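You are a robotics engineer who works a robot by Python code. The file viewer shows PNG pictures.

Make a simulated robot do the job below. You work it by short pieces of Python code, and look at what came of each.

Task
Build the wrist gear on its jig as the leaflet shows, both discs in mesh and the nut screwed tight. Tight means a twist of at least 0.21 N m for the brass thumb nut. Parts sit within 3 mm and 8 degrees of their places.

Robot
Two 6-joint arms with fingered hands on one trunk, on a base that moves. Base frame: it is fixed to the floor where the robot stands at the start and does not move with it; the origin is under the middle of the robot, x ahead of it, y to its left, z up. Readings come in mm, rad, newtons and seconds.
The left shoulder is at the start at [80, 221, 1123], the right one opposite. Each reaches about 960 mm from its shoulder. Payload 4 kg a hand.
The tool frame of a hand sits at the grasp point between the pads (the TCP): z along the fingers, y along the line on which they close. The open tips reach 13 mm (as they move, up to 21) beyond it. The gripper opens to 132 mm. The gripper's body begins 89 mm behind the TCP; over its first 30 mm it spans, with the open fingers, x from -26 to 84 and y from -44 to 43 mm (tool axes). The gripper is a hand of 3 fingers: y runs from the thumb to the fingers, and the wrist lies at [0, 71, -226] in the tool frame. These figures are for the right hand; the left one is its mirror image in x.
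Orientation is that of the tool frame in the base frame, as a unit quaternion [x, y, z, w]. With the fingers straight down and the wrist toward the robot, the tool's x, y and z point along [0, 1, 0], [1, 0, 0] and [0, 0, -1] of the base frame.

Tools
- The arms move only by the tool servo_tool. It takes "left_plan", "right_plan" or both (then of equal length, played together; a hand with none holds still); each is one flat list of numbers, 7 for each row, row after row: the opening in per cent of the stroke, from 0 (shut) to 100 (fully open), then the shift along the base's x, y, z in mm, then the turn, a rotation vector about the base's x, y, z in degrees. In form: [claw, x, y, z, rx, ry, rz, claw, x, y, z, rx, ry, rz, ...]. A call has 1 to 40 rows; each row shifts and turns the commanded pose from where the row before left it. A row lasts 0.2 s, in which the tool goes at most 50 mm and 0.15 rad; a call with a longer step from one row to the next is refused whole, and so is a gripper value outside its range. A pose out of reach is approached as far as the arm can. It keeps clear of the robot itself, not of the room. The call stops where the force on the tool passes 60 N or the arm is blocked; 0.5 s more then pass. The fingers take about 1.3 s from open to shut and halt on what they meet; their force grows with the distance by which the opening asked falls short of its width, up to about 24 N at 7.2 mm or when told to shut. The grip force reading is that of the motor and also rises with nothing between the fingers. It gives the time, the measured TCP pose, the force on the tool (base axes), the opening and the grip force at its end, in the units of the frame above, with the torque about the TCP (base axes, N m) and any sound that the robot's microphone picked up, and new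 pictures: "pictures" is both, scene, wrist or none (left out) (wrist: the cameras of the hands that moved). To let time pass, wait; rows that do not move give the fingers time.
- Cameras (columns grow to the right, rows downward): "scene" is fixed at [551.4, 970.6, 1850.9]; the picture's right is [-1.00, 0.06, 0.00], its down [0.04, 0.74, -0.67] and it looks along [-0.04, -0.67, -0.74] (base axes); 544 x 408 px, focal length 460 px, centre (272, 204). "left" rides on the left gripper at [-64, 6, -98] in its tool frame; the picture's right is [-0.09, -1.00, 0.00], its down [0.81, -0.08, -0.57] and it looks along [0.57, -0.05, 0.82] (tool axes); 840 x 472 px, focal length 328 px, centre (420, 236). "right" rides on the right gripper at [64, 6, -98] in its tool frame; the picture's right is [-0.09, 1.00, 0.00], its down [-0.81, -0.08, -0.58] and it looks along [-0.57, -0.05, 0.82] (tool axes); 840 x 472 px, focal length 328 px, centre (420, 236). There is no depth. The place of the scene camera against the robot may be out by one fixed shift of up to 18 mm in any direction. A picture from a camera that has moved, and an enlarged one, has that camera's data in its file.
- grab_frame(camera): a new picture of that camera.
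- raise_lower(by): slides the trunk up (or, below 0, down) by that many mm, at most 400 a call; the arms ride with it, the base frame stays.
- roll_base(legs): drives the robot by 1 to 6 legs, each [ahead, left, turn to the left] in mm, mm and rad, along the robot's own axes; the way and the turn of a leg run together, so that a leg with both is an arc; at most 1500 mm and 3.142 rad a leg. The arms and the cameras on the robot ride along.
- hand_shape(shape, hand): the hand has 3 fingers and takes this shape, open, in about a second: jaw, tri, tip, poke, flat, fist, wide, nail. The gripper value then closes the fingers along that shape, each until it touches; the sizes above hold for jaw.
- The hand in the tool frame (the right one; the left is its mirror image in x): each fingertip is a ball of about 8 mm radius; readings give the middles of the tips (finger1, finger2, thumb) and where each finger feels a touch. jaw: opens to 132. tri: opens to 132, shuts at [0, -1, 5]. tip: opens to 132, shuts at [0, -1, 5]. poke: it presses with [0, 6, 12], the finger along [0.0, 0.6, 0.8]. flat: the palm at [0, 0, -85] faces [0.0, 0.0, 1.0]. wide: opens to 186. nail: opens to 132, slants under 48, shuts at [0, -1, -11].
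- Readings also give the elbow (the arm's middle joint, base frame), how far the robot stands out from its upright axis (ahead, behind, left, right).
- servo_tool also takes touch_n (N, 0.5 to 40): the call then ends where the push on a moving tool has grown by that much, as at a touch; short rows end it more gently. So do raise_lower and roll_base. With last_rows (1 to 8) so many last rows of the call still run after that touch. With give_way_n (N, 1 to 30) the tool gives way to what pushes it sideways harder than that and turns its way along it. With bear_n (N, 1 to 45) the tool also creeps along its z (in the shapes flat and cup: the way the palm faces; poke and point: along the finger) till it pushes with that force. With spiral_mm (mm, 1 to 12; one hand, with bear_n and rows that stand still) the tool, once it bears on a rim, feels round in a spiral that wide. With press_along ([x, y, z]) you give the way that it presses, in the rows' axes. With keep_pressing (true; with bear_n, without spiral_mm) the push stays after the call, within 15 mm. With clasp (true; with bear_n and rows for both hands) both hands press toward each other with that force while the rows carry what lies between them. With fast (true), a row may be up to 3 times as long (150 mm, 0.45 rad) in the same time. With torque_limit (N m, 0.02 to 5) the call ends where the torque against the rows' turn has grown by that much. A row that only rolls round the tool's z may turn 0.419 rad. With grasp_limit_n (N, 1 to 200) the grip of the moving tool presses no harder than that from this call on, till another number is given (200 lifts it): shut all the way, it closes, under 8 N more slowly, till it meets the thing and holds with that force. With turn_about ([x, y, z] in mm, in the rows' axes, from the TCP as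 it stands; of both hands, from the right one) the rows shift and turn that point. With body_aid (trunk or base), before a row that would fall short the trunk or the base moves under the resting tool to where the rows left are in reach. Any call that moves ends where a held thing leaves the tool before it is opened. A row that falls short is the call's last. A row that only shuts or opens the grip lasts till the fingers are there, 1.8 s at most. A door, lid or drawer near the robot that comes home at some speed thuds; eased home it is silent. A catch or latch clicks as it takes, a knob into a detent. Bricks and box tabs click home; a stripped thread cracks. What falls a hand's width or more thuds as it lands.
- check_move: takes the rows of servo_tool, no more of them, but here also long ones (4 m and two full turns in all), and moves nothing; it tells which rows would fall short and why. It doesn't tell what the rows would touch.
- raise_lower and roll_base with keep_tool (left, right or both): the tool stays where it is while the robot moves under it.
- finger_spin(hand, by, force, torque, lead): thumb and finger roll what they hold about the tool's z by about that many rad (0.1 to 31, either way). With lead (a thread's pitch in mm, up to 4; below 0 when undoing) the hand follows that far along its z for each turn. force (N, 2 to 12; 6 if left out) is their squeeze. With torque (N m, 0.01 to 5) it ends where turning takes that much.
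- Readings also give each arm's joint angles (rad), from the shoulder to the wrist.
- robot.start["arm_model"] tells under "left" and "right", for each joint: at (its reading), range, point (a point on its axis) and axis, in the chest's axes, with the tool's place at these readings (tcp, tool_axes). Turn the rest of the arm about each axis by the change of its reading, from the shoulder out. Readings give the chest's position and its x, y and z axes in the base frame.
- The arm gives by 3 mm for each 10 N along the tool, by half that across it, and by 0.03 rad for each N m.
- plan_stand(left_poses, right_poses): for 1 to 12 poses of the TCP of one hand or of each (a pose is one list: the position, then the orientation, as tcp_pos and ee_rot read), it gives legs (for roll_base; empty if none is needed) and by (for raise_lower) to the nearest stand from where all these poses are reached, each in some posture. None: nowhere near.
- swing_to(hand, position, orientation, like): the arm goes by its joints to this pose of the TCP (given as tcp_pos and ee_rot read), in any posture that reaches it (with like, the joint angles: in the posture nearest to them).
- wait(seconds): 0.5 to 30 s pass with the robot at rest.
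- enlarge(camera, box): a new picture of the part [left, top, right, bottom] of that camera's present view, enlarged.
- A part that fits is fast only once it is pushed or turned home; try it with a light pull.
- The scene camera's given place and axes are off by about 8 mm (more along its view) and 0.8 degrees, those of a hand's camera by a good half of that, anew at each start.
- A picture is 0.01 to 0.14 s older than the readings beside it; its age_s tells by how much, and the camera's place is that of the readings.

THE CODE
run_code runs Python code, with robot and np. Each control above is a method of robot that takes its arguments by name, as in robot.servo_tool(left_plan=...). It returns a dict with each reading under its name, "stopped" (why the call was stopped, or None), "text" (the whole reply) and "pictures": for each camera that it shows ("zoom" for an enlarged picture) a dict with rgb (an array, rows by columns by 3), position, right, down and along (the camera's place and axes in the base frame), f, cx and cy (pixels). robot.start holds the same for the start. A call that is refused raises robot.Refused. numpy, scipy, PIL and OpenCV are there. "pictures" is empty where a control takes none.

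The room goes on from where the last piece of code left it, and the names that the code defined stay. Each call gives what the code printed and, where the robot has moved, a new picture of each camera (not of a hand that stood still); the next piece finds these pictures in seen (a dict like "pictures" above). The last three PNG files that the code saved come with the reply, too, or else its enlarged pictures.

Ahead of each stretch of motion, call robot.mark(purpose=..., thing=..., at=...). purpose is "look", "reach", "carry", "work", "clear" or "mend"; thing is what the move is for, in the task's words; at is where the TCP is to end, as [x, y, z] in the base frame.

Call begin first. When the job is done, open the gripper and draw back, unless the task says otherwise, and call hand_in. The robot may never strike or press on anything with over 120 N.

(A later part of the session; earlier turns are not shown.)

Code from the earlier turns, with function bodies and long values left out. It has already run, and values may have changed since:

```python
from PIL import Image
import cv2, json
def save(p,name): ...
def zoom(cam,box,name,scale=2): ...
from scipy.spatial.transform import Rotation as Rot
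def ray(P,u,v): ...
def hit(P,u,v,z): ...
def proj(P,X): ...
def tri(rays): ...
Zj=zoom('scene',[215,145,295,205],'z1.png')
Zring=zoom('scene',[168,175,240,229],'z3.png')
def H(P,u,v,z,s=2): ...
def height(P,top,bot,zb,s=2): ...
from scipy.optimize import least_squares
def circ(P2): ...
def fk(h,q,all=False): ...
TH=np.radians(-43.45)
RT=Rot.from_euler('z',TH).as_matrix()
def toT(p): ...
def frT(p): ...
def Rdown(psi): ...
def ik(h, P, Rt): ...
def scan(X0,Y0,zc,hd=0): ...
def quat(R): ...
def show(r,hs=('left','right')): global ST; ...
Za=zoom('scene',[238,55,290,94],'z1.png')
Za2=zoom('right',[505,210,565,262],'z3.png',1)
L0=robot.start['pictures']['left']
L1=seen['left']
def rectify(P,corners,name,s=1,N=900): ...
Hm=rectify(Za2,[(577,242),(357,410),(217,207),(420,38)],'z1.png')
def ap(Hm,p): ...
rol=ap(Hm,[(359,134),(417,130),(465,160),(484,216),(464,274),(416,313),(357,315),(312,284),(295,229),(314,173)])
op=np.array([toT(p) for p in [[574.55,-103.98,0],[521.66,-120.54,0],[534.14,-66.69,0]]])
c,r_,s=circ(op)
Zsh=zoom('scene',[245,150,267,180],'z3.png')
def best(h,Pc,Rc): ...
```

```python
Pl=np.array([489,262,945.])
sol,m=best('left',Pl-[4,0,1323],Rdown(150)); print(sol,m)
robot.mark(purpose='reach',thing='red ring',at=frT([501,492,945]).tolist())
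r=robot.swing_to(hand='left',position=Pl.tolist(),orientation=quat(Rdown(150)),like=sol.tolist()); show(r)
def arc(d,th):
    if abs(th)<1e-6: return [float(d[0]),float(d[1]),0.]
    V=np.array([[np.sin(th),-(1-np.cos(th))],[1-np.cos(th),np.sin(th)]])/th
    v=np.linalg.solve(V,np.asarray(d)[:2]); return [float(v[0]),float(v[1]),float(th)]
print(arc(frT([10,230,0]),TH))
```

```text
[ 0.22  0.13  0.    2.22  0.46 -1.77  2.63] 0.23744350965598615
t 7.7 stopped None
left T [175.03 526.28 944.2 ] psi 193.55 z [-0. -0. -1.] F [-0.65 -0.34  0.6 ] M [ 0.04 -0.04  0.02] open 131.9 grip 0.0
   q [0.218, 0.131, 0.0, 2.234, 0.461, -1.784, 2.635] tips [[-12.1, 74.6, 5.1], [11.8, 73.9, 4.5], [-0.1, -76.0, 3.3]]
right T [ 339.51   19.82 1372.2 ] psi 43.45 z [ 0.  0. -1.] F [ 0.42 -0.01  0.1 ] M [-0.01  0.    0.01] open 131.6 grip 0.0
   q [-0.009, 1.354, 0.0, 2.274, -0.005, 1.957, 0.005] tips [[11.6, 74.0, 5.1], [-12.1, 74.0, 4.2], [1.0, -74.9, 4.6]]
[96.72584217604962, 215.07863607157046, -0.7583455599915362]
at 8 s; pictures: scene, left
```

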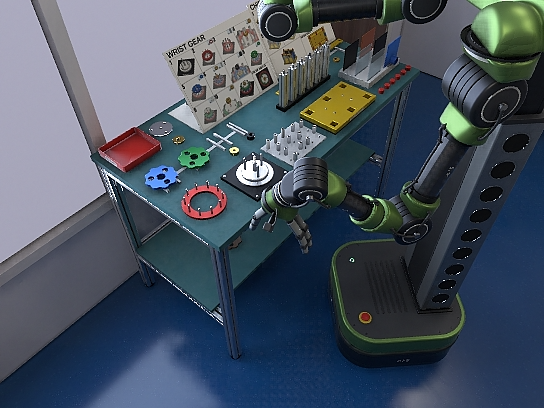

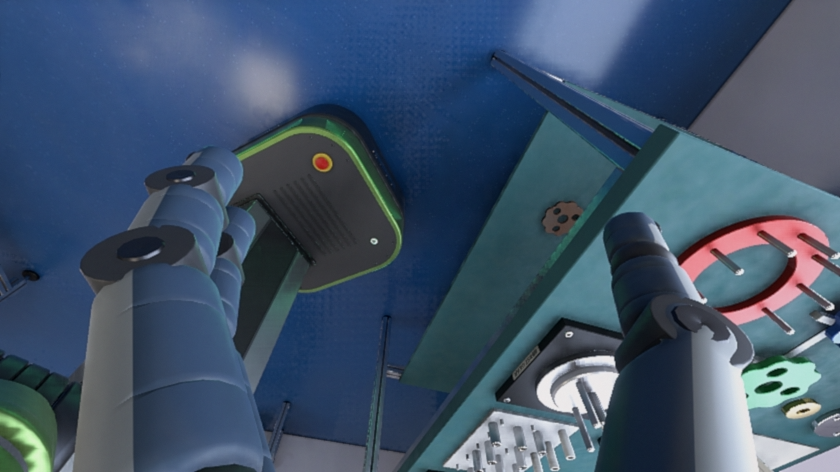

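```python
VIEWS={}
def snap(tag,cam,box,name=None,scale=1):
    r=robot.enlarge(camera=cam,box=[int(round(b)) for b in box]); Z=r['pictures']['zoom']
    if cam!='scene':
        Z['tcp']=np.array(ST[cam+'_tcp_pos']); Z['R']=Rot.from_quat(ST[cam+'_ee_rot']).as_matrix()
    Z['cam']=cam; VIEWS[tag]=Z
    if name:
        im=Image.fromarray(Z['rgb'])
        if scale!=1: im=im.resize((int(im.width*scale),int(im.height*scale)),Image.LANCZOS)
        im.save(name)
    return Z
Z=snap('L0jig','left',[440,310,700,472],'z1.png')
Z=snap('L0ring','left',[650,200,840,345],'z2.png')
Z=snap('L0shelf','left',[510,185,630,255],'z3.png')
print(Z['R'].T@(Z['position']-Z['tcp']),Z['R'].T@Z['right'],Z['R'].T@Z['down'],Z['R'].T@Z['along'],Z['f'],Z['cx'],Z['cy'])
L=seen['left']; print(L['f'],L['cx'],L['cy'],L['position'],L['right'])
for p in [(402,230),(300,118),(385,268),(365,165)]: print(hit(L,*p,250))
```

```text
[-64.17   6.76 -99.1 ] [-0.09 -1.   -0.  ] [ 0.81 -0.07 -0.57] [ 0.57 -0.05  0.82] 2210.8 -591.4 343.9
327.9 420.0 236.0 [ 515.3  320.8 1043.2] [ 0.91 -0.42  0.  ]
[ 243.81 -146.4   250.  ]
[167.32 240.09 250.  ]
[ 129.71 -254.55  250.  ]
[247.31  73.82 250.  ]
at 8 s; pictures: z1.png, z2.png, z3.png
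```

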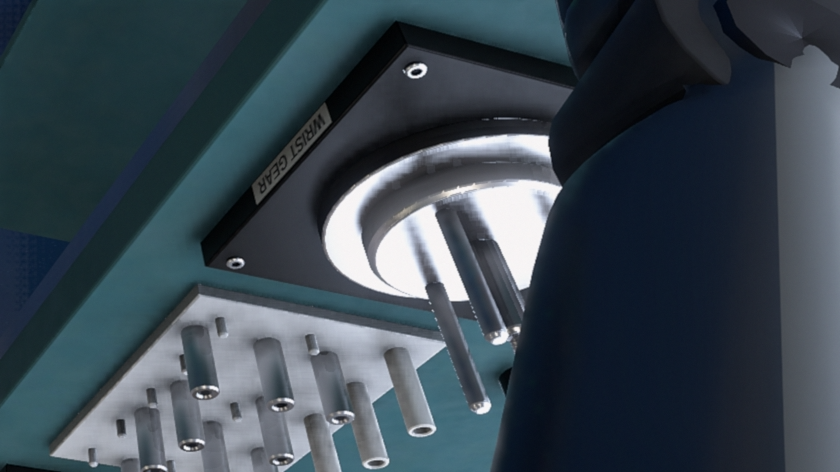

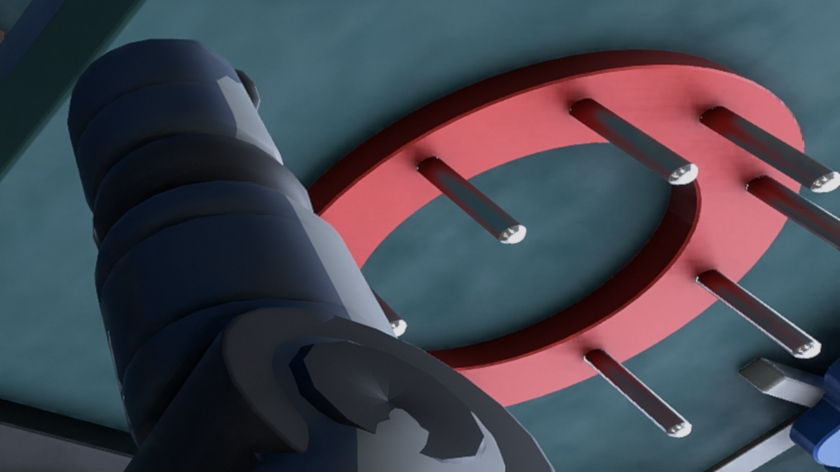

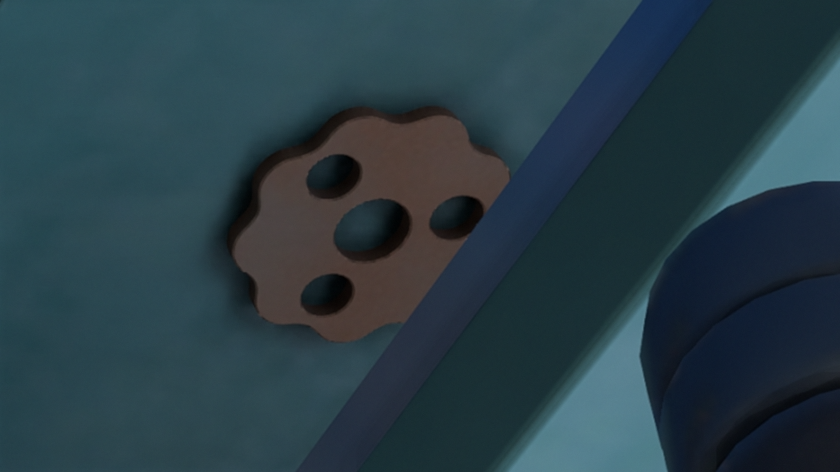

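```python
robot.mark(purpose='reach',thing='red ring',at=frT([501,492,945]).tolist())
r=robot.roll_base(legs=[arc(frT([10,230,0]),TH)]); show(r)
print(r['robot x, y, heading'],toT(r['chest position']),r['chest axes'])
```

```text
t 10.6 stopped None
left T [502.9  487.42 945.  ] psi 149.78 z [ 0.  0. -1.] F [-0.17 -0.99  0.  ] M [ 0.01 -0.01  0.  ] open 131.9 grip 0.0
   q [0.218, 0.131, 0.0, 2.234, 0.463, -1.784, 2.635] tips [[-12.1, 74.6, 5.1], [11.8, 73.9, 4.5], [-0.1, -76.0, 3.3]]
right T [ 272.55    8.05 1372.1 ] psi 359.61 z [-0. -0. -1.] F [ 0.42 -0.15  0.1 ] M [-0.03  0.06  0.02] open 131.6 grip 0.2
   q [-0.009, 1.354, 0.0, 2.274, -0.005, 1.957, 0.005] tips [[11.6, 74.0, 5.1], [-12.1, 74.0, 4.2], [1.0, -74.9, 4.6]]
[166.4, 162.1, -0.764] [  15.69  229.47 1321.2 ] [[0.7217, -0.6922, -0.0028], [0.6922, 0.7217, -0.0005], [0.0024, -0.0016, 1.0]]
at 11 s; pictures: scene, right, left
```

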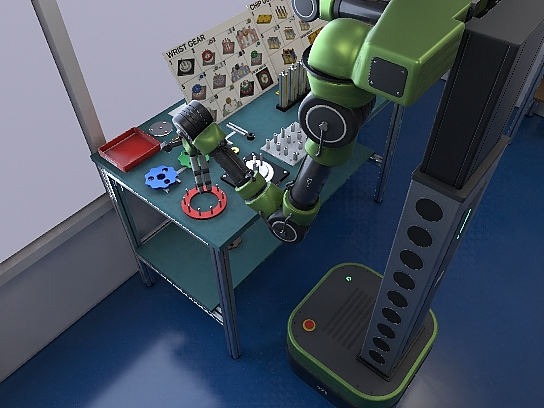

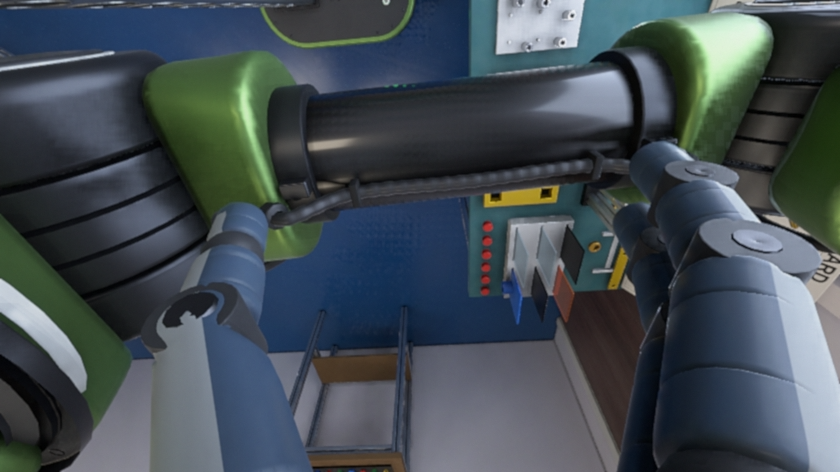

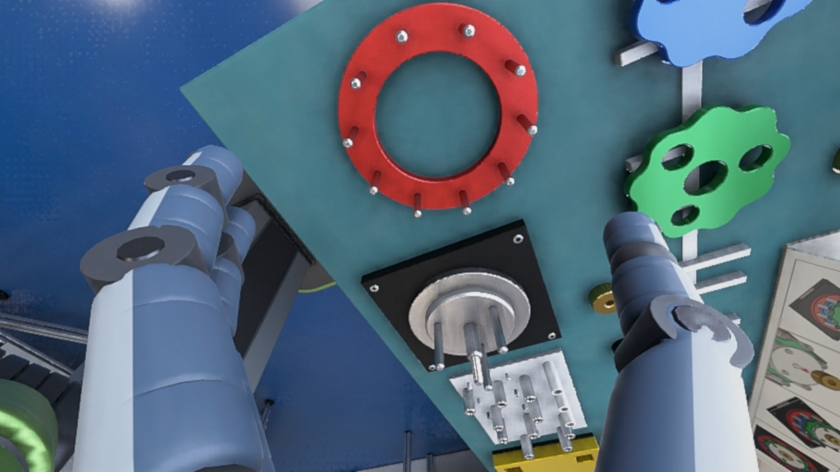

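```python
Z=snap('L1ring','left',[320,0,560,225],'z1.png',1.5)
print(Z['R'].T@(Z['position']-Z['tcp']),(Z['R'].T@Z['along']).round(4).tolist())
Z=snap('L1jig','left',[350,210,580,400],'z2.png',1.5)
Z=snap('L1shaft','left',[420,280,530,400],'z3.png',1.5)
L1=seen['left']
```

```text
[ -65.09    6.99 -100.2 ] [0.5731, -0.054, 0.8177]
at 11 s; pictures: z1.png, z2.png, z3.png
```

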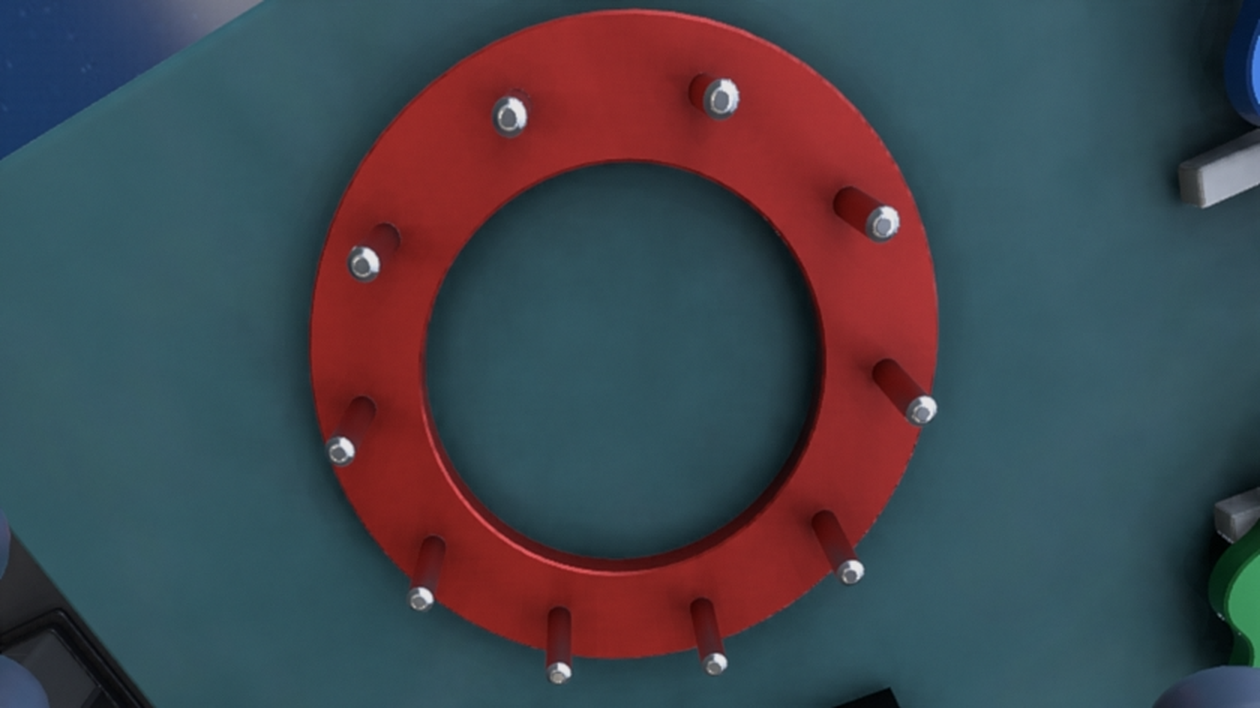

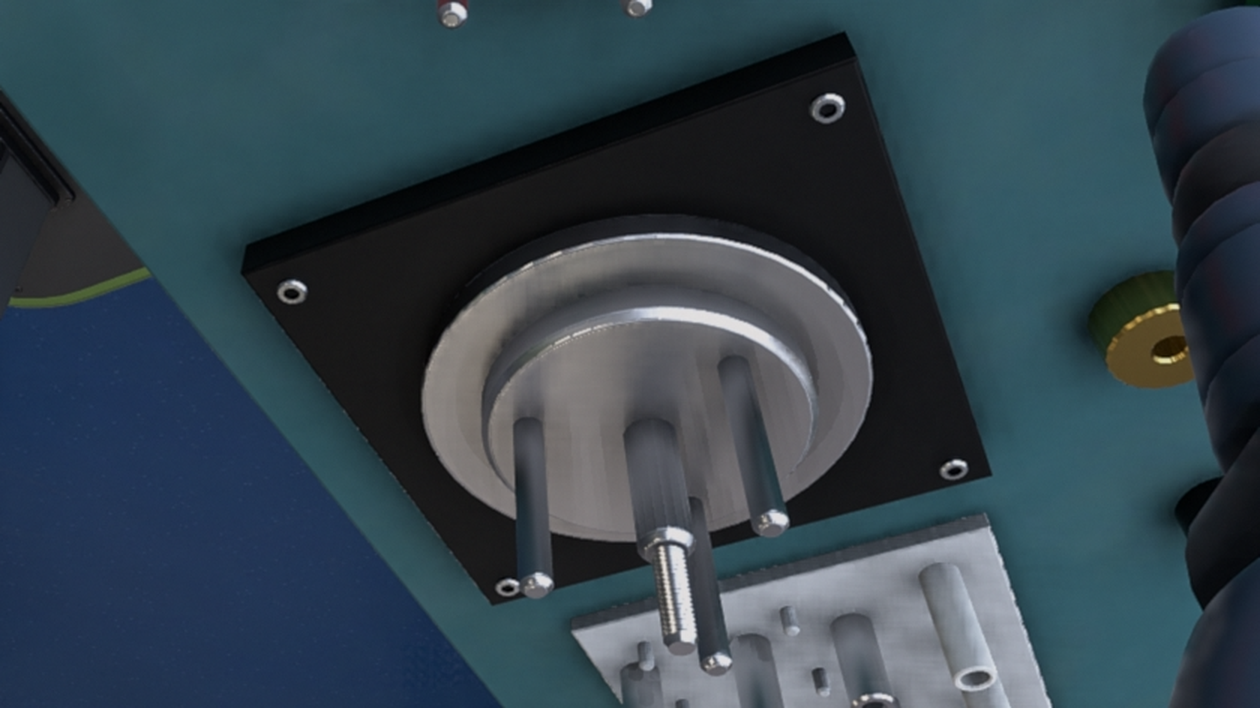

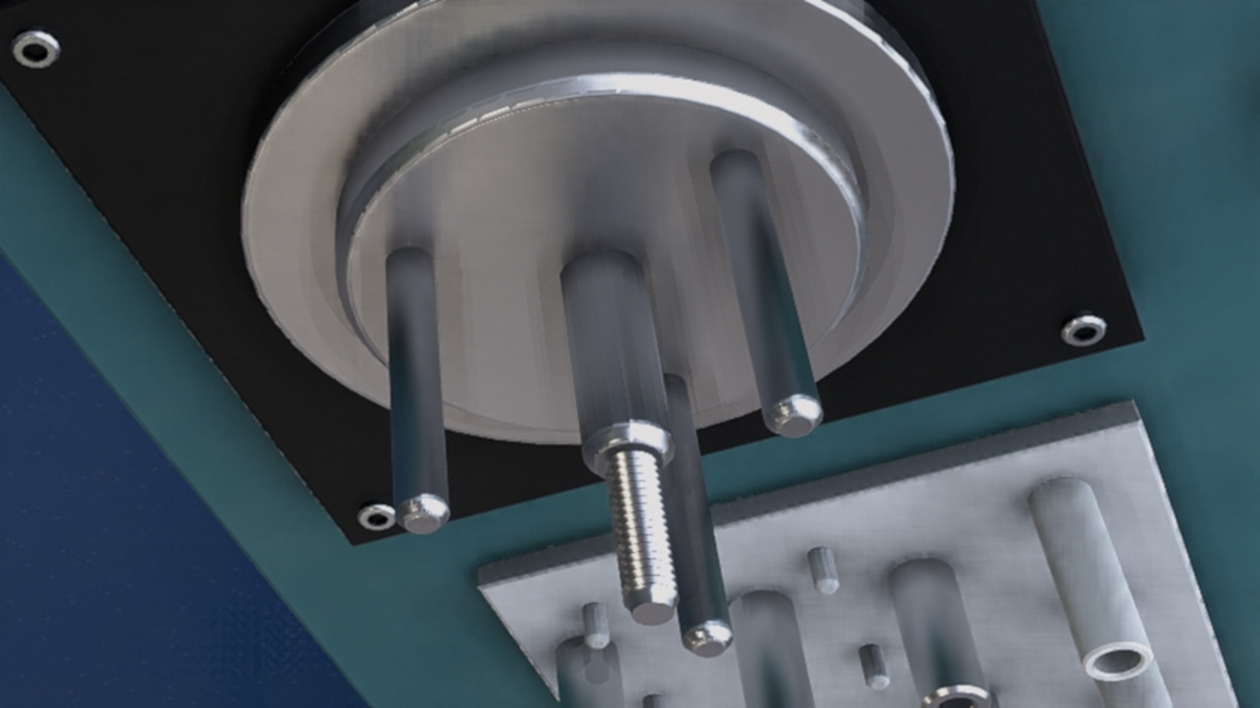

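```python
Zj['cam']='scene';Zsh['cam']='scene';Zring['cam']='scene';VIEWS.update(Sj=Zj,Ssh=Zsh,Sring=Zring)
def camT(P):
    # camera pose in bench frame: position, R (columns right,down,along)
    Rm=np.array([P['right'],P['down'],P['along']],float).T; U,_,Vt=np.linalg.svd(Rm)
    return toT(P['position']),RT.T@(U@Vt)
def corr(C,d):
    p,R=C; return p+R@d[:3],R@Rot.from_rotvec(d[3:]).as_matrix()
def pr(P,C,X):
    Y=(np.atleast_2d(X)-C[0])@C[1]; return np.stack([P['cx']+P['f']*Y[:,0]/Y[:,2],P['cy']+P['f']*Y[:,1]/Y[:,2]],-1)
def bp(P,C,uv,z):
    uv=np.atleast_2d(uv).astype(float); d=np.c_[(uv[:,0]-P['cx'])/P['f'],(uv[:,1]-P['cy'])/P['f'],np.ones(len(uv))]@C[1].T
    return C[0]+d*((z-C[0][2])/d[:,2])[:,None]
def pol(c,r,a,z): a=np.radians(np.atleast_1d(a)); return np.c_[c[0]+r*np.cos(a),c[1]+r*np.sin(a),np.full(len(a),z)]
G=dict(zt=808,jx=461.3,jy=303.5,ja=0,s=70,hs=14,pl=80,hpl=12,rp=32,hp=78,ht=92,rx=501,ry=492,ra=16,rr=58,hr=39)
def model(G):
    j=(G['jx'],G['jy']); zt=G['zt']; a4=np.arange(4)*90+45+G['ja']
    return dict(screw=pol(j,G['s']*2**.5,a4,zt+G['hs']),ctop=pol(j,G['pl']*2**.5,a4,zt+G['hpl']),cbot=pol(j,G['pl']*2**.5,a4,zt),
      opin=pol(j,G['rp'],np.array([30,150,270])+G['ja'],zt+G['hp']),thr=pol(j,0,0,zt+G['ht']),rpin=pol((G['rx'],G['ry']),G['rr'],np.arange(10)*36+G['ra'],zt+G['hr']))
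OBS=[]
def add(tag,pose,s,**kw):
    P=VIEWS[tag]; M=model(G); C=camT(P)
    for k,pts in kw.items():
        pts=np.array(pts,float)/s; pp=pr(P,C,M[k]); 
        for p in pts:
            i=np.argmin(np.linalg.norm(pp-p,axis=1)); OBS.append((tag,pose,k,i,p)); 
        print(tag,k,[(o[3],(o[4]-pp[o[3]]).round(0).tolist()) for o in OBS[-len(pts):]])
add('L1ring','L1',1.5,rpin=[(509,118),(722,99),(883,224),(922,412),(851,573),(715,666),(559,674),(421,600),(340,452),(363,264)])
add('L1jig','L1',1.5,screw=[(292,292),(828,108),(954,469),(508,588)],ctop=[(242,274),(857,58),(991,475),(492,604)],cbot=[(247,246),(845,33)])
add('L1shaft','L1',1.5,opin=[(424,523),(796,427),(709,648)],thr=[(654,613)])
add('L0jig','L0',1,screw=[(416,71),(235,263)],ctop=[(408,46),(205,265)],opin=[(500,341),(482,410)])
add('L0ring','L0',1,rpin=[(518,237),(689,177),(812,352),(684,432)])
add('Sj','S',2,screw=[(574,693),(961,364),(520,118),(128,422)],ctop=[(580,740),(1019,368),(518,91),(71,432)],cbot=[(581,778),(1018,398),(75,467)])
add('Ssh','S',2,opin=[(226,218),(679,105),(588,425)],thr=[(497,172)])
add('Sring','S',2,rpin=[(588,91),(741,142),(817,251),(784,380),(649,481),(465,510),(307,455),(237,340),(279,211),(413,118)])
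def BA(fixed=('rr',)):
    keys=[k for k in G if k not in fixed]; poses=sorted({o[1] for o in OBS}); cams=['left','right','scene']
    x0=np.r_[[G[k] for k in keys],np.zeros(6*(len(poses)+3))]; n=len(keys); Cs={t:camT(VIEWS[t]) for t in {o[0] for o in OBS}}
    def unpack(x): return {**G,**dict(zip(keys,x[:n]))},dict(zip(cams,x[n:n+18].reshape(3,6))),dict(zip(poses,x[n+18:].reshape(-1,6)))
    def f(x):
        g,dc,dp=unpack(x); M=model(g); res=[]; cc={}
        for tag,pose,k,i,p in OBS:
            P=VIEWS[tag]
            if tag not in cc: cc[tag]=corr(corr(Cs[tag],dc[P['cam']]),dp[pose])
            res.append((pr(P,cc[tag],M[k][i])[0]-p)/(1.0 if k in('opin','thr','rpin') else 1.5))
        for c in cams: res.append(dc[c]/(np.r_[[12]*3,[.012]*3] if c=='scene' else np.r_[[3]*3,[.006]*3]))
        for p in poses: res.append(dp[p]/(np.r_[[.01]*3,[1e-5]*3] if p[0]=='S' else np.r_[[.6]*3,[.0015]*3]))
        return np.concatenate(res)
    s=least_squares(f,x0,loss='soft_l1',x_scale='jac'); g,dc,dp=unpack(s.x); sd=np.sqrt(np.diag(np.linalg.pinv(s.jac.T@s.jac)))
    print('rms',np.sqrt(np.mean(s.fun[:2*len(OBS)]**2)),{k:(round(g[k],2),round(sd[i],2)) for i,k in enumerate(keys)})
    for c in dc: print(c,dc[c][:3],np.degrees(dc[c][3:]))
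    for c in dp: print(c,dp[c][:3],np.degrees(dp[c][3:]))
    return g,dc,dp
g,DC,DP=BA()
g2,_,_=BA(())
```

```text
L1ring rpin [(np.int64(2), [67.0, 24.0]), (np.int64(1), [61.0, 27.0]), (np.int64(0), [51.0, 23.0]), (np.int64(9), [43.0, 17.0]), (np.int64(8), [40.0, 11.0]), (np.int64(7), [39.0, 8.0]), (np.int64(6), [43.0, 5.0]), (np.int64(5), [49.0, 6.0]), (np.int64(4), [57.0, 9.0]), (np.int64(3), [64.0, 15.0])]
L1jig screw [(np.int64(1), [26.0, 3.0]), (np.int64(0), [21.0, 8.0]), (np.int64(3), [13.0, 5.0]), (np.int64(2), [16.0, 2.0])]
L1jig ctop [(np.int64(1), [28.0, 4.0]), (np.int64(0), [21.0, 12.0]), (np.int64(3), [11.0, 5.0]), (np.int64(2), [16.0, 0.0])]
L1jig cbot [(np.int64(1), [26.0, 6.0]), (np.int64(0), [22.0, 14.0])]
L1shaft opin [(np.int64(1), [38.0, -0.0]), (np.int64(0), [33.0, 4.0]), (np.int64(2), [29.0, 1.0])]
L1shaft thr [(np.int64(0), [33.0, -11.0])]
L0jig screw [(np.int64(1), [-3.0, 6.0]), (np.int64(2), [-1.0, 1.0])]
L0jig ctop [(np.int64(1), [-1.0, 9.0]), (np.int64(2), [0.0, 0.0])]
L0jig opin [(np.int64(1), [-5.0, 0.0]), (np.int64(2), [-6.0, -1.0])]
L0ring rpin [(np.int64(4), [-9.0, 26.0]), (np.int64(3), [-17.0, 32.0]), (np.int64(0), [-24.0, 26.0]), (np.int64(9), [-18.0, 22.0])]
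Sj screw [(np.int64(1), [1.0, -3.0]), (np.int64(2), [-1.0, -3.0]), (np.int64(3), [-1.0, 0.0]), (np.int64(0), [1.0, 1.0])]
Sj ctop [(np.int64(1), [2.0, -6.0]), (np.int64(2), [-1.0, -3.0]), (np.int64(3), [-0.0, 3.0]), (np.int64(0), [3.0, 1.0])]
Sj cbot [(np.int64(1), [2.0, -5.0]), (np.int64(2), [-1.0, -6.0]), (np.int64(0), [2.0, 0.0])]
Ssh opin [(np.int64(0), [-3.0, -0.0]), (np.int64(2), [-5.0, -2.0]), (np.int64(1), [-3.0, -3.0])]
Ssh thr [(np.int64(0), [-2.0, 6.0])]
Sring rpin [(np.int64(8), [-2.0, -7.0]), (np.int64(7), [-3.0, -7.0]), (np.int64(6), [-3.0, -8.0]), (np.int64(5), [-3.0, -9.0]), (np.int64(4), [-4.0, -10.0]), (np.int64(3), [-3.0, -9.0]), (np.int64(2), [-2.0, -9.0]), (np.int64(1), [-1.0, -8.0]), (np.int64(0), [-1.0, -7.0]), (np.int64(9), [-1.0, -7.0])]
rms 0.4214697938240822 {'zt': (np.float64(803.59), np.float64(3.17)), 'jx': (np.float64(464.89), np.float64(1.45)), 'jy': (np.float64(295.56), np.float64(1.51)), 'ja': (np.float64(-0.45), np.float64(0.27)), 's': (np.float64(70.16), np.float64(0.21)), 'hs': (np.float64(12.64), np.float64(0.58)), 'pl': (np.float64(79.7), np.float64(0.2)), 'hpl': (np.float64(10.73), np.float64(0.59)), 'rp': (np.float64(31.91), np.float64(0.14)), 'hp': (np.float64(76.73), np.float64(0.54)), 'ht': (np.float64(88.45), np.float64(0.57)), 'rx': (np.float64(510.97), np.float64(1.87)), 'ry': (np.float64(482.06), np.float64(1.68)), 'ra': (np.float64(15.15), np.float64(0.26)), 'hr': (np.float64(37.65), np.float64(0.72))}
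left [-0.65  0.68  0.12] [ 0.31 -0.22 -0.17]
right [ 0. -0.  0.] [-0. -0. -0.]
scene [0.37 6.54 0.89] [0.27 0.03 0.86]
L0 [ 0.01  0.24 -0.24] [-0.05  0.02 -0.01]
L1 [-0.03 -0.21  0.25] [ 0.07 -0.03  0.  ]
S [0. 0. 0.] [0. 0. 0.]
rms 0.42132204391563155 {'zt': (np.float64(803.29), np.float64(3.49)), 'jx': (np.float64(465.06), np.float64(1.7)), 'jy': (np.float64(295.67), np.float64(1.61)), 'ja': (np.float64(-0.45), np.float64(0.27)), 's': (np.float64(70.22), np.float64(0.41)), 'hs': (np.float64(12.65), np.float64(0.58)), 'pl': (np.float64(79.77), np.float64(0.45)), 'hpl': (np.float64(10.74), np.float64(0.6)), 'rp': (np.float64(31.94), np.float64(0.21)), 'hp': (np.float64(76.8), np.float64(0.67)), 'ht': (np.float64(88.54), np.float64(0.73)), 'rx': (np.float64(511.19), np.float64(2.18)), 'ry': (np.float64(482.35), np.float64(2.25)), 'ra': (np.float64(15.15), np.float64(0.26)), 'rr': (np.float64(58.06), np.float64(0.32)), 'hr': (np.float64(37.68), np.float64(0.74))}
left [-0.61  0.31 -0.07] [ 0.31 -0.22 -0.17]
right [-0.  0. -0.] [-0.  0.  0.]
scene [ 0.26  6.86 -0.33] [0.27 0.03 0.86]
L0 [-0.01  0.23 -0.24] [-0.05  0.02 -0.01]
L1 [-0.01 -0.21  0.24] [ 0.07 -0.03  0.  ]
S [ 0.  0. -0.] [0. 0. 0.]
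at 11 s; pictures: none, as the robot has not moved
```

```python
G.update(g); G['rr']=58
from scipy.spatial.transform import Slerp
from scipy.ndimage import gaussian_filter1d
CLAW={'left':100.,'right':100.}
def pose(h): return toT(ST[h+'_tcp_pos']),RT.T@Rot.from_quat(ST[h+'_ee_rot']).as_matrix()
def chest():
    return toT(ST['chest position']),RT.T@np.array(ST['chest axes']).T
def margin(h,P,R):
    c,Rc=chest(); U,_,Vt=np.linalg.svd(Rc); Rc=U@Vt
    return best(h,Rc.T@(np.asarray(P)-c),Rc.T@R)
def plan(h,wps,vmax=42,wmax=0.13,start=None,rnd=12,claw0=None,nmin=1):
    """wps: list of (pos, psi or R or None, claw or None[, speed]); one flowing path with rounded corners"""
    P0,R0=pose(h) if start is None else start
    Ps=[np.array(P0,float)];Rs=[R0];Cs=[CLAW[h] if claw0 is None else claw0];V=[]
    for w in wps:
        Ps.append(np.array(w[0],float)); R=w[1]
        Rs.append(Rs[-1] if R is None else (Rdown(R) if np.isscalar(R) else R)); Cs.append(Cs[-1] if w[2] is None else w[2]); V.append(w[3] if len(w)>3 else vmax)
    Q=Rot.from_matrix(np.array(Rs))
    dur=[max(np.linalg.norm(Ps[i+1]-Ps[i])/V[i],(Q[i+1]*Q[i].inv()).magnitude()/wmax,1e-3) for i in range(len(V))]
    t=np.r_[0,np.cumsum(dur)]; pad=0.5 if t[-1]>1.5 else 0
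    n=max(nmin,int(np.ceil(t[-1]+2*pad-1e-6))); k=20
    tt=np.clip(np.linspace(-pad,t[-1]+pad,n*k+1),0,t[-1])
    PP=np.stack([np.interp(tt,t,np.array(Ps)[:,i]) for i in range(3)],1)
    if pad>0:
        sg=0.3*k; PP=gaussian_filter1d(PP,sg,axis=0,mode='nearest'); tt=gaussian_filter1d(tt,sg,mode='nearest')
    PP=PP[::k]; tt=tt[::k]; PP[0]=Ps[0]; PP[-1]=Ps[-1]; tt[0]=0; tt[-1]=t[-1]
    QQ=Slerp(t,Q)(np.clip(tt,0,t[-1])); CC=np.interp(tt,t,Cs); rows=[]; mm=9
    for i in range(n):
        rows.append([float(CC[i+1]),*frT(PP[i+1]-PP[i]),*np.degrees(frT((QQ[i+1]*QQ[i].inv()).as_rotvec()))])
        mm=min(mm,margin(h,PP[i+1],QQ[i+1].as_matrix())[1])
    return np.array(rows),mm
def run(h,rows,**kw):
    rows=np.asarray(rows,float); r=robot.servo_tool(**{h+'_plan':[float(x) for x in rows.ravel()]},**kw); CLAW[h]=float(rows[-1,0]); show(r,(h,)); return r
def go(h,wps,force=False,pk={},**kw):
    rows,m=plan(h,wps,**pk)
    if m<0.01 and not force: raise Exception('margin %.3f'%m)
    return run(h,rows,**kw)
def step(h,d,n=1,claw=None,rz=0,**kw):
    c=CLAW[h] if claw is None else claw
    return run(h,[[c,*frT(np.array(d,float)/n),0,0,rz/n]]*n,**kw)
robot.mark(purpose='reach',thing='red ring',at=frT([511,482,815]).tolist())
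r=robot.hand_shape(shape='wide',hand='left'); show(r,('left',))
r=go('left',[([511,482,875],149,82),([511,482,850],None,82,20)])
```

```text
t 11.5 stopped None
left T [502.47 487.15 945.4 ] psi 149.78 z [ 0.  0. -1.] F [ 0.2  -0.36  1.  ] M [-0.   -0.01  0.01] open 186.2 grip 0.1
   q [0.218, 0.131, 0.0, 2.234, 0.463, -1.784, 2.635] tips [[-11.6, 100.7, -12.1], [11.7, 101.3, -12.3], [-0.6, -103.4, -13.9]]
t 13.0 stopped None
left T [512.35 481.36 849.3 ] psi 149.08 z [-0. -0. -1.] F [ 0.39  1.33 -1.  ] M [ 0.01  0.01 -0.01] open 153.7 grip 0.0
   q [0.201, 0.012, 0.0, 2.054, 0.447, -1.513, 2.513] tips [[-12.0, 85.3, -0.4], [11.8, 85.0, -0.5], [0.0, -84.0, -3.0]]
["left joints allow a turn about the tool's z of: [0.873, -0.349]"]
at 13 s; pictures: scene, left
```

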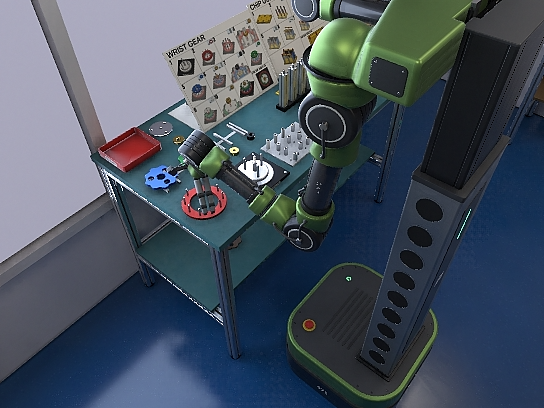

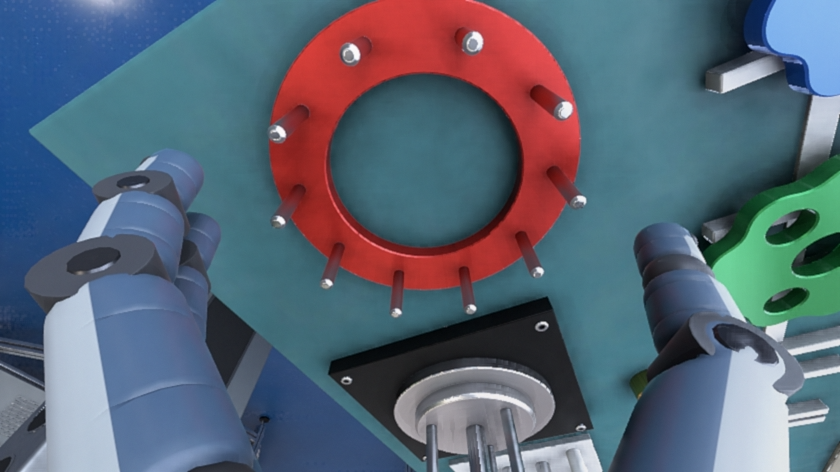

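```python
Z=snap('L2ring','left',[250,0,600,330],'z1.png',1.5)
Z=snap('L2jig','left',[320,290,610,472],'z2.png',1.5)
print(Z['R'].T@(Z['position']-Z['tcp']))
```

```text
[-64.43   8.32 -98.13]
at 13 s; pictures: z1.png, z2.png
```

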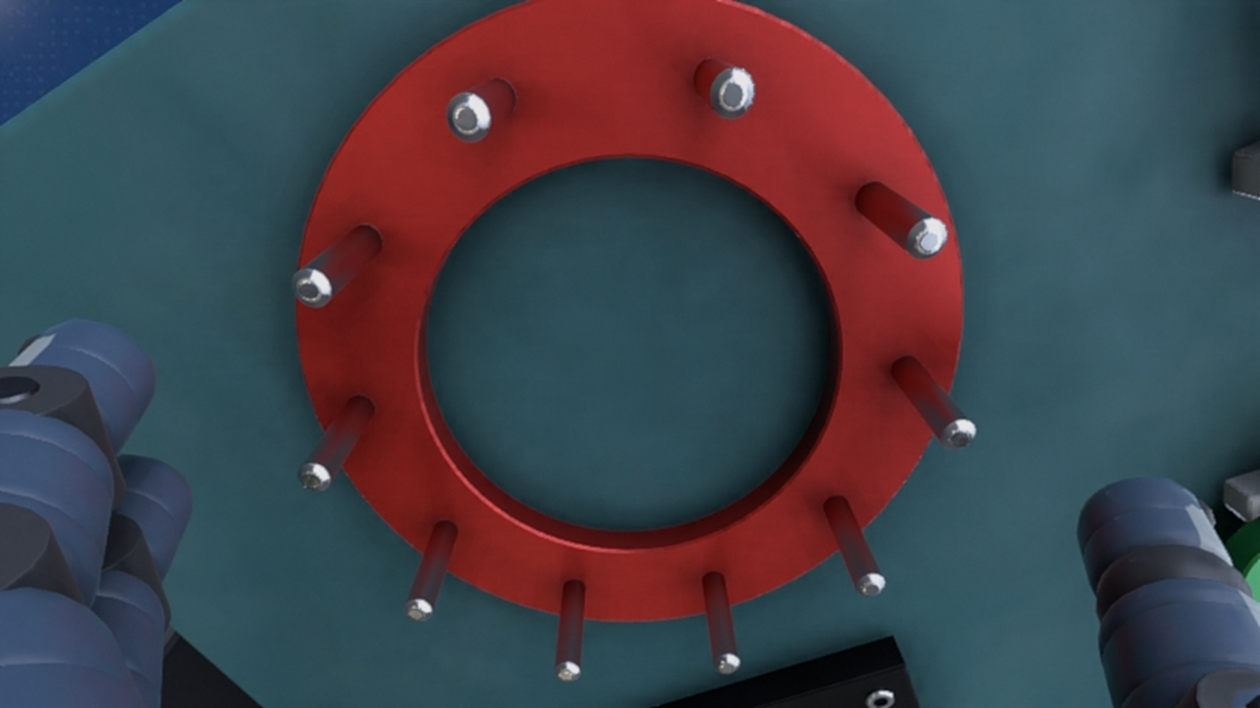

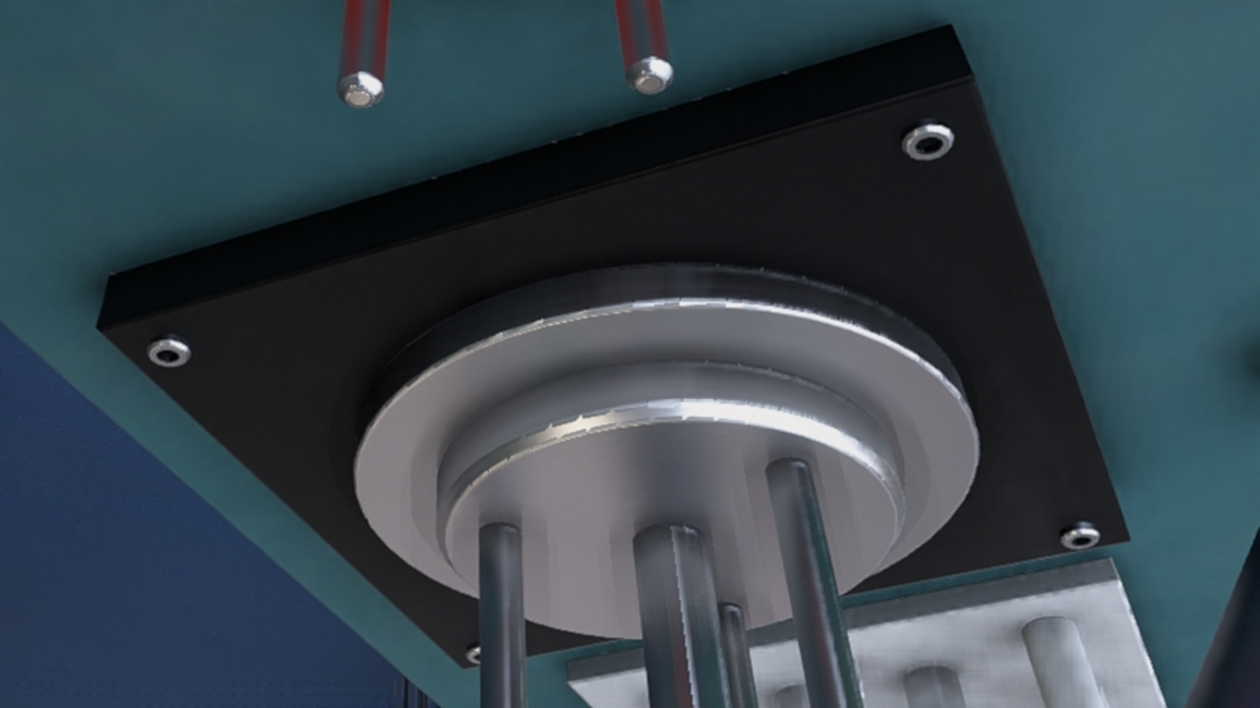

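```python
add('L2ring','L2',1.5,rpin=[(465,118),(732,93),(929,242),(960,436),(871,587),(728,666),(568,674),(418,611),(314,479),(309,290)])
add('L2jig','L2',1.5,rpin=[(360,96),(651,82)],screw=[(169,353),(928,143),(1080,537)],ctop=[(96,328),(974,76),(1130,540),(464,668)],cbot=[(108,277),(951,24)])
g,DC,DP=BA(); G.update(g)
def CC(P,pose=None):
    C=corr(camT(P),DC[P['cam']]); return corr(C,DP[pose]) if pose else C
def overlay(P,C,curves,name,scale=1.5,gain=1.0):
    im=cv2.resize(np.clip(P['rgb']*gain,0,255).astype(np.uint8),None,fx=scale,fy=scale,interpolation=cv2.INTER_CUBIC)
    cols=[(255,255,0),(0,255,255),(255,0,255),(0,255,0),(255,128,0),(255,255,255)]
    for i,X in enumerate(curves):
        for p in pr(P,C,X)*scale-0.5:
            if abs(p).max()<5000: cv2.circle(im,(int(round(p[0]*8)),int(round(p[1]*8))),8 if len(X)>12 else 20,cols[i%6],-1,cv2.LINE_AA,3)
    Image.fromarray(im).save(name)
A=np.arange(0,360,4.); zt=G['zt']; rc=(G['rx'],G['ry']); jc=(G['jx'],G['jy'])
P=VIEWS['L2ring']; overlay(P,CC(P,'L2'),[pol(rc,69,A,zt+8),pol(rc,44.5,A,zt+8),pol(rc,44.5,A,zt)],'z1.png')
P=VIEWS['L2jig']; overlay(P,CC(P,'L2'),[pol(jc,60,A,zt+18),pol(jc,44,A,zt+18),pol(jc,42,A,zt+28),pol(jc,60,A,zt+10),pol(jc,7,A[::3],zt+28)],'z2.png',gain=1.3)
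```

```text
L2ring rpin [(np.int64(2), [6.0, 1.0]), (np.int64(1), [4.0, 1.0]), (np.int64(0), [2.0, 1.0]), (np.int64(9), [2.0, -2.0]), (np.int64(8), [2.0, -2.0]), (np.int64(7), [4.0, -2.0]), (np.int64(6), [5.0, -2.0]), (np.int64(5), [6.0, -4.0]), (np.int64(4), [8.0, -3.0]), (np.int64(3), [8.0, -1.0])]
L2jig rpin [(np.int64(6), [7.0, -3.0]), (np.int64(7), [6.0, -2.0])]
L2jig screw [(np.int64(1), [7.0, -2.0]), (np.int64(0), [4.0, -0.0]), (np.int64(3), [4.0, 2.0])]
L2jig ctop [(np.int64(1), [5.0, -3.0]), (np.int64(0), [5.0, -2.0]), (np.int64(3), [5.0, 3.0]), (np.int64(2), [5.0, 1.0])]
L2jig cbot [(np.int64(1), [5.0, -2.0]), (np.int64(0), [5.0, -2.0])]
rms 0.4769495488675856 {'zt': (np.float64(802.61), np.float64(3.08)), 'jx': (np.float64(464.69), np.float64(1.39)), 'jy': (np.float64(295.73), np.float64(1.37)), 'ja': (np.float64(-0.44), np.float64(0.27)), 's': (np.float64(70.13), np.float64(0.17)), 'hs': (np.float64(12.66), np.float64(0.36)), 'pl': (np.float64(79.86), np.float64(0.17)), 'hpl': (np.float64(10.77), np.float64(0.37)), 'rp': (np.float64(31.92), np.float64(0.14)), 'hp': (np.float64(76.84), np.float64(0.37)), 'ht': (np.float64(88.57), np.float64(0.42)), 'rx': (np.float64(510.84), np.float64(1.87)), 'ry': (np.float64(482.35), np.float64(1.56)), 'ra': (np.float64(15.15), np.float64(0.26)), 'hr': (np.float64(37.8), np.float64(0.48))}
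left [-0.74  0.34 -0.08] [ 0.34 -0.27 -0.16]
right [-0. -0.  0.] [ 0.  0. -0.]
scene [0.6  6.51 0.36] [0.23 0.03 0.87]
L0 [-0.01  0.09 -0.03] [-0.03  0.03 -0.03]
L1 [-0.06 -0.36  0.88] [ 0.07 -0.02 -0.01]
L2 [ 0.04  0.26 -0.73] [-0.01 -0.03  0.03]
S [0. 0. 0.] [0. 0. 0.]
at 13 s; pictures: z1.png, z2.png
```

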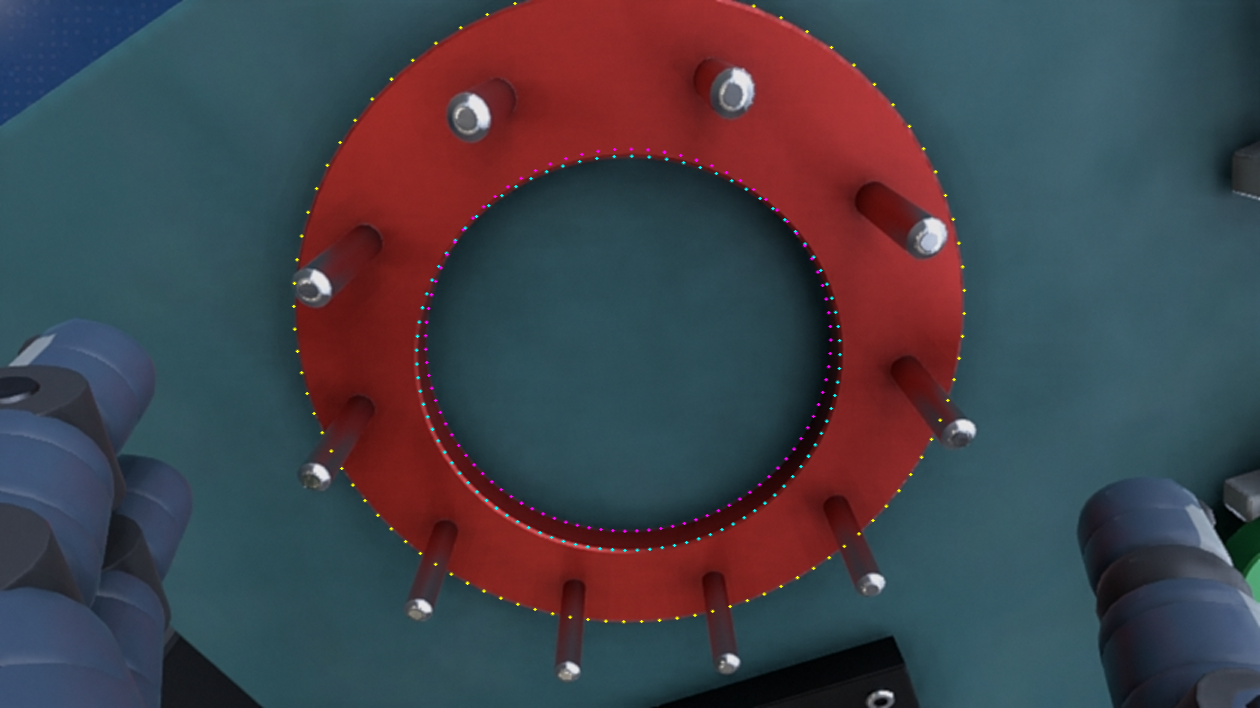

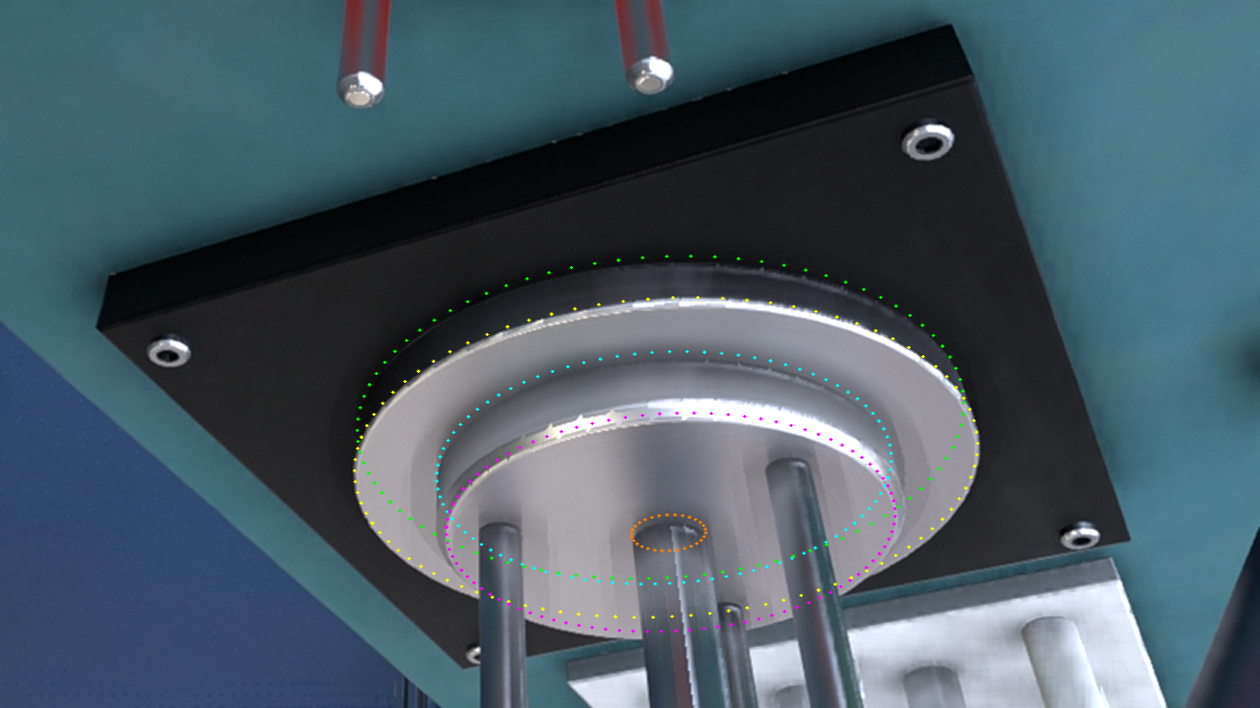

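```python
def Rt(psi,ax=0,ay=0): return Rdown(psi)@Rot.from_rotvec(np.radians([ax,ay,0])).as_matrix()
RRING=Rt(149,-0.5)
r=go('left',[([511.7,481.8,820],RRING,78.5,14)],pictures='none')
r=step('left',[0,0,-18],15,touch_n=2.5)
```

```text
t 14.4 stopped None
left T [510.72 481.05 820.4 ] psi 148.62 z [-0.01  0.01 -1.  ] F [ 0.07 -0.07 -0.4 ] M [0.03 0.01 0.01] open 148.1 grip 0.0
   q [0.199, -0.01, 0.0, 1.993, 0.447, -1.445, 2.468] tips [[-11.8, 80.4, 1.0], [11.9, 81.9, 1.2], [0.2, -81.2, -0.3]]
["left joints allow a turn about the tool's z of: [0.873, -0.349]"]
t 17.5 stopped stopped in row 13 (left hand): the force on the tool changed by as much as was asked; the commanded pose now lies on the row's line, as far along as the tool got
left T [510.61 482.19 807.4 ] psi 148.62 z [-0.01  0.01 -1.  ] F [0.44 0.41 0.9 ] M [-0.04 -0.03 -0.01] open 148.2 grip 0.1
   q [0.199, -0.021, 0.0, 1.967, 0.45, -1.414, 2.452] tips [[-11.8, 80.4, 1.0], [11.9, 81.9, 1.2], [0.1, -82.5, 0.0]]
["left joints allow a turn about the tool's z of: [1.047, -0.349]", "stopped in row 13 (left hand): the force on the tool changed by as much as was asked; the commanded pose now lies on the row's line, as far along as the tool got"]
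{'left_touch': [None, None, [-0.1, -81.7, 7.6]]}
at 18 s; pictures: scene, left
```

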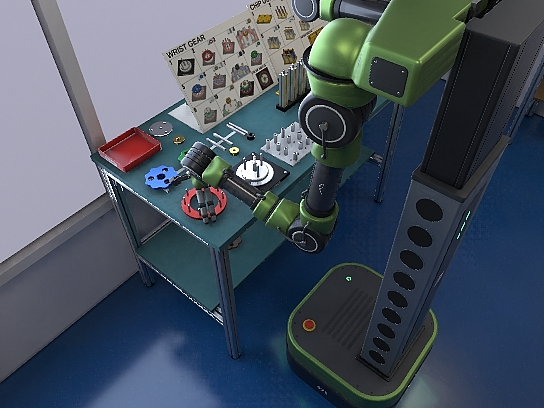

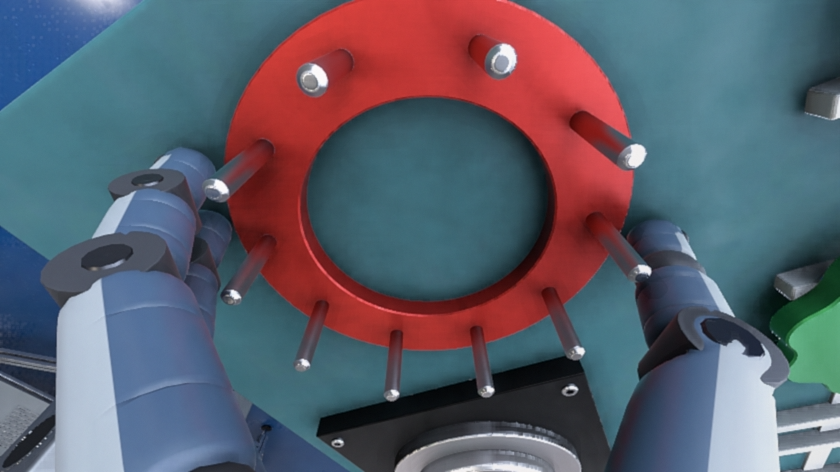

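```python
Z=snap('L3ring','left',[190,0,660,410])
rows=[[76.5,0,0,0.9,0,0,0],[74.5,0,0,0.8,0,0,0],[72.5,0,0,0.5,0,0,0],[70,0,0,0,0,0,0],[66,0,0,0,0,0,0],[66,0,0,0,0,0,0]]
r=run('left',rows,grasp_limit_n=18)
```

```text
t 19.9 stopped None
left T [511.26 482.81 812.1 ] psi 148.62 z [-0.  0. -1.] F [-0.83  0.73  4.4 ] M [-0.08 -0.09 -0.03] open 129.6 grip 18.1
   q [0.201, -0.019, 0.0, 1.974, 0.454, -1.419, 2.454] tips [[-12.2, 72.8, 5.2], [11.8, 74.3, 5.4], [0.0, -74.5, 4.3]]
["left joints allow a turn about the tool's z of: [1.047, -0.349]"]
{'left_touch': [[-9.9, 68.7, 4.7], [11.3, 68.8, 4.2], [-0.1, -69.4, 3.1]]}
at 20 s; pictures: scene, left, 052_zoom.png
```

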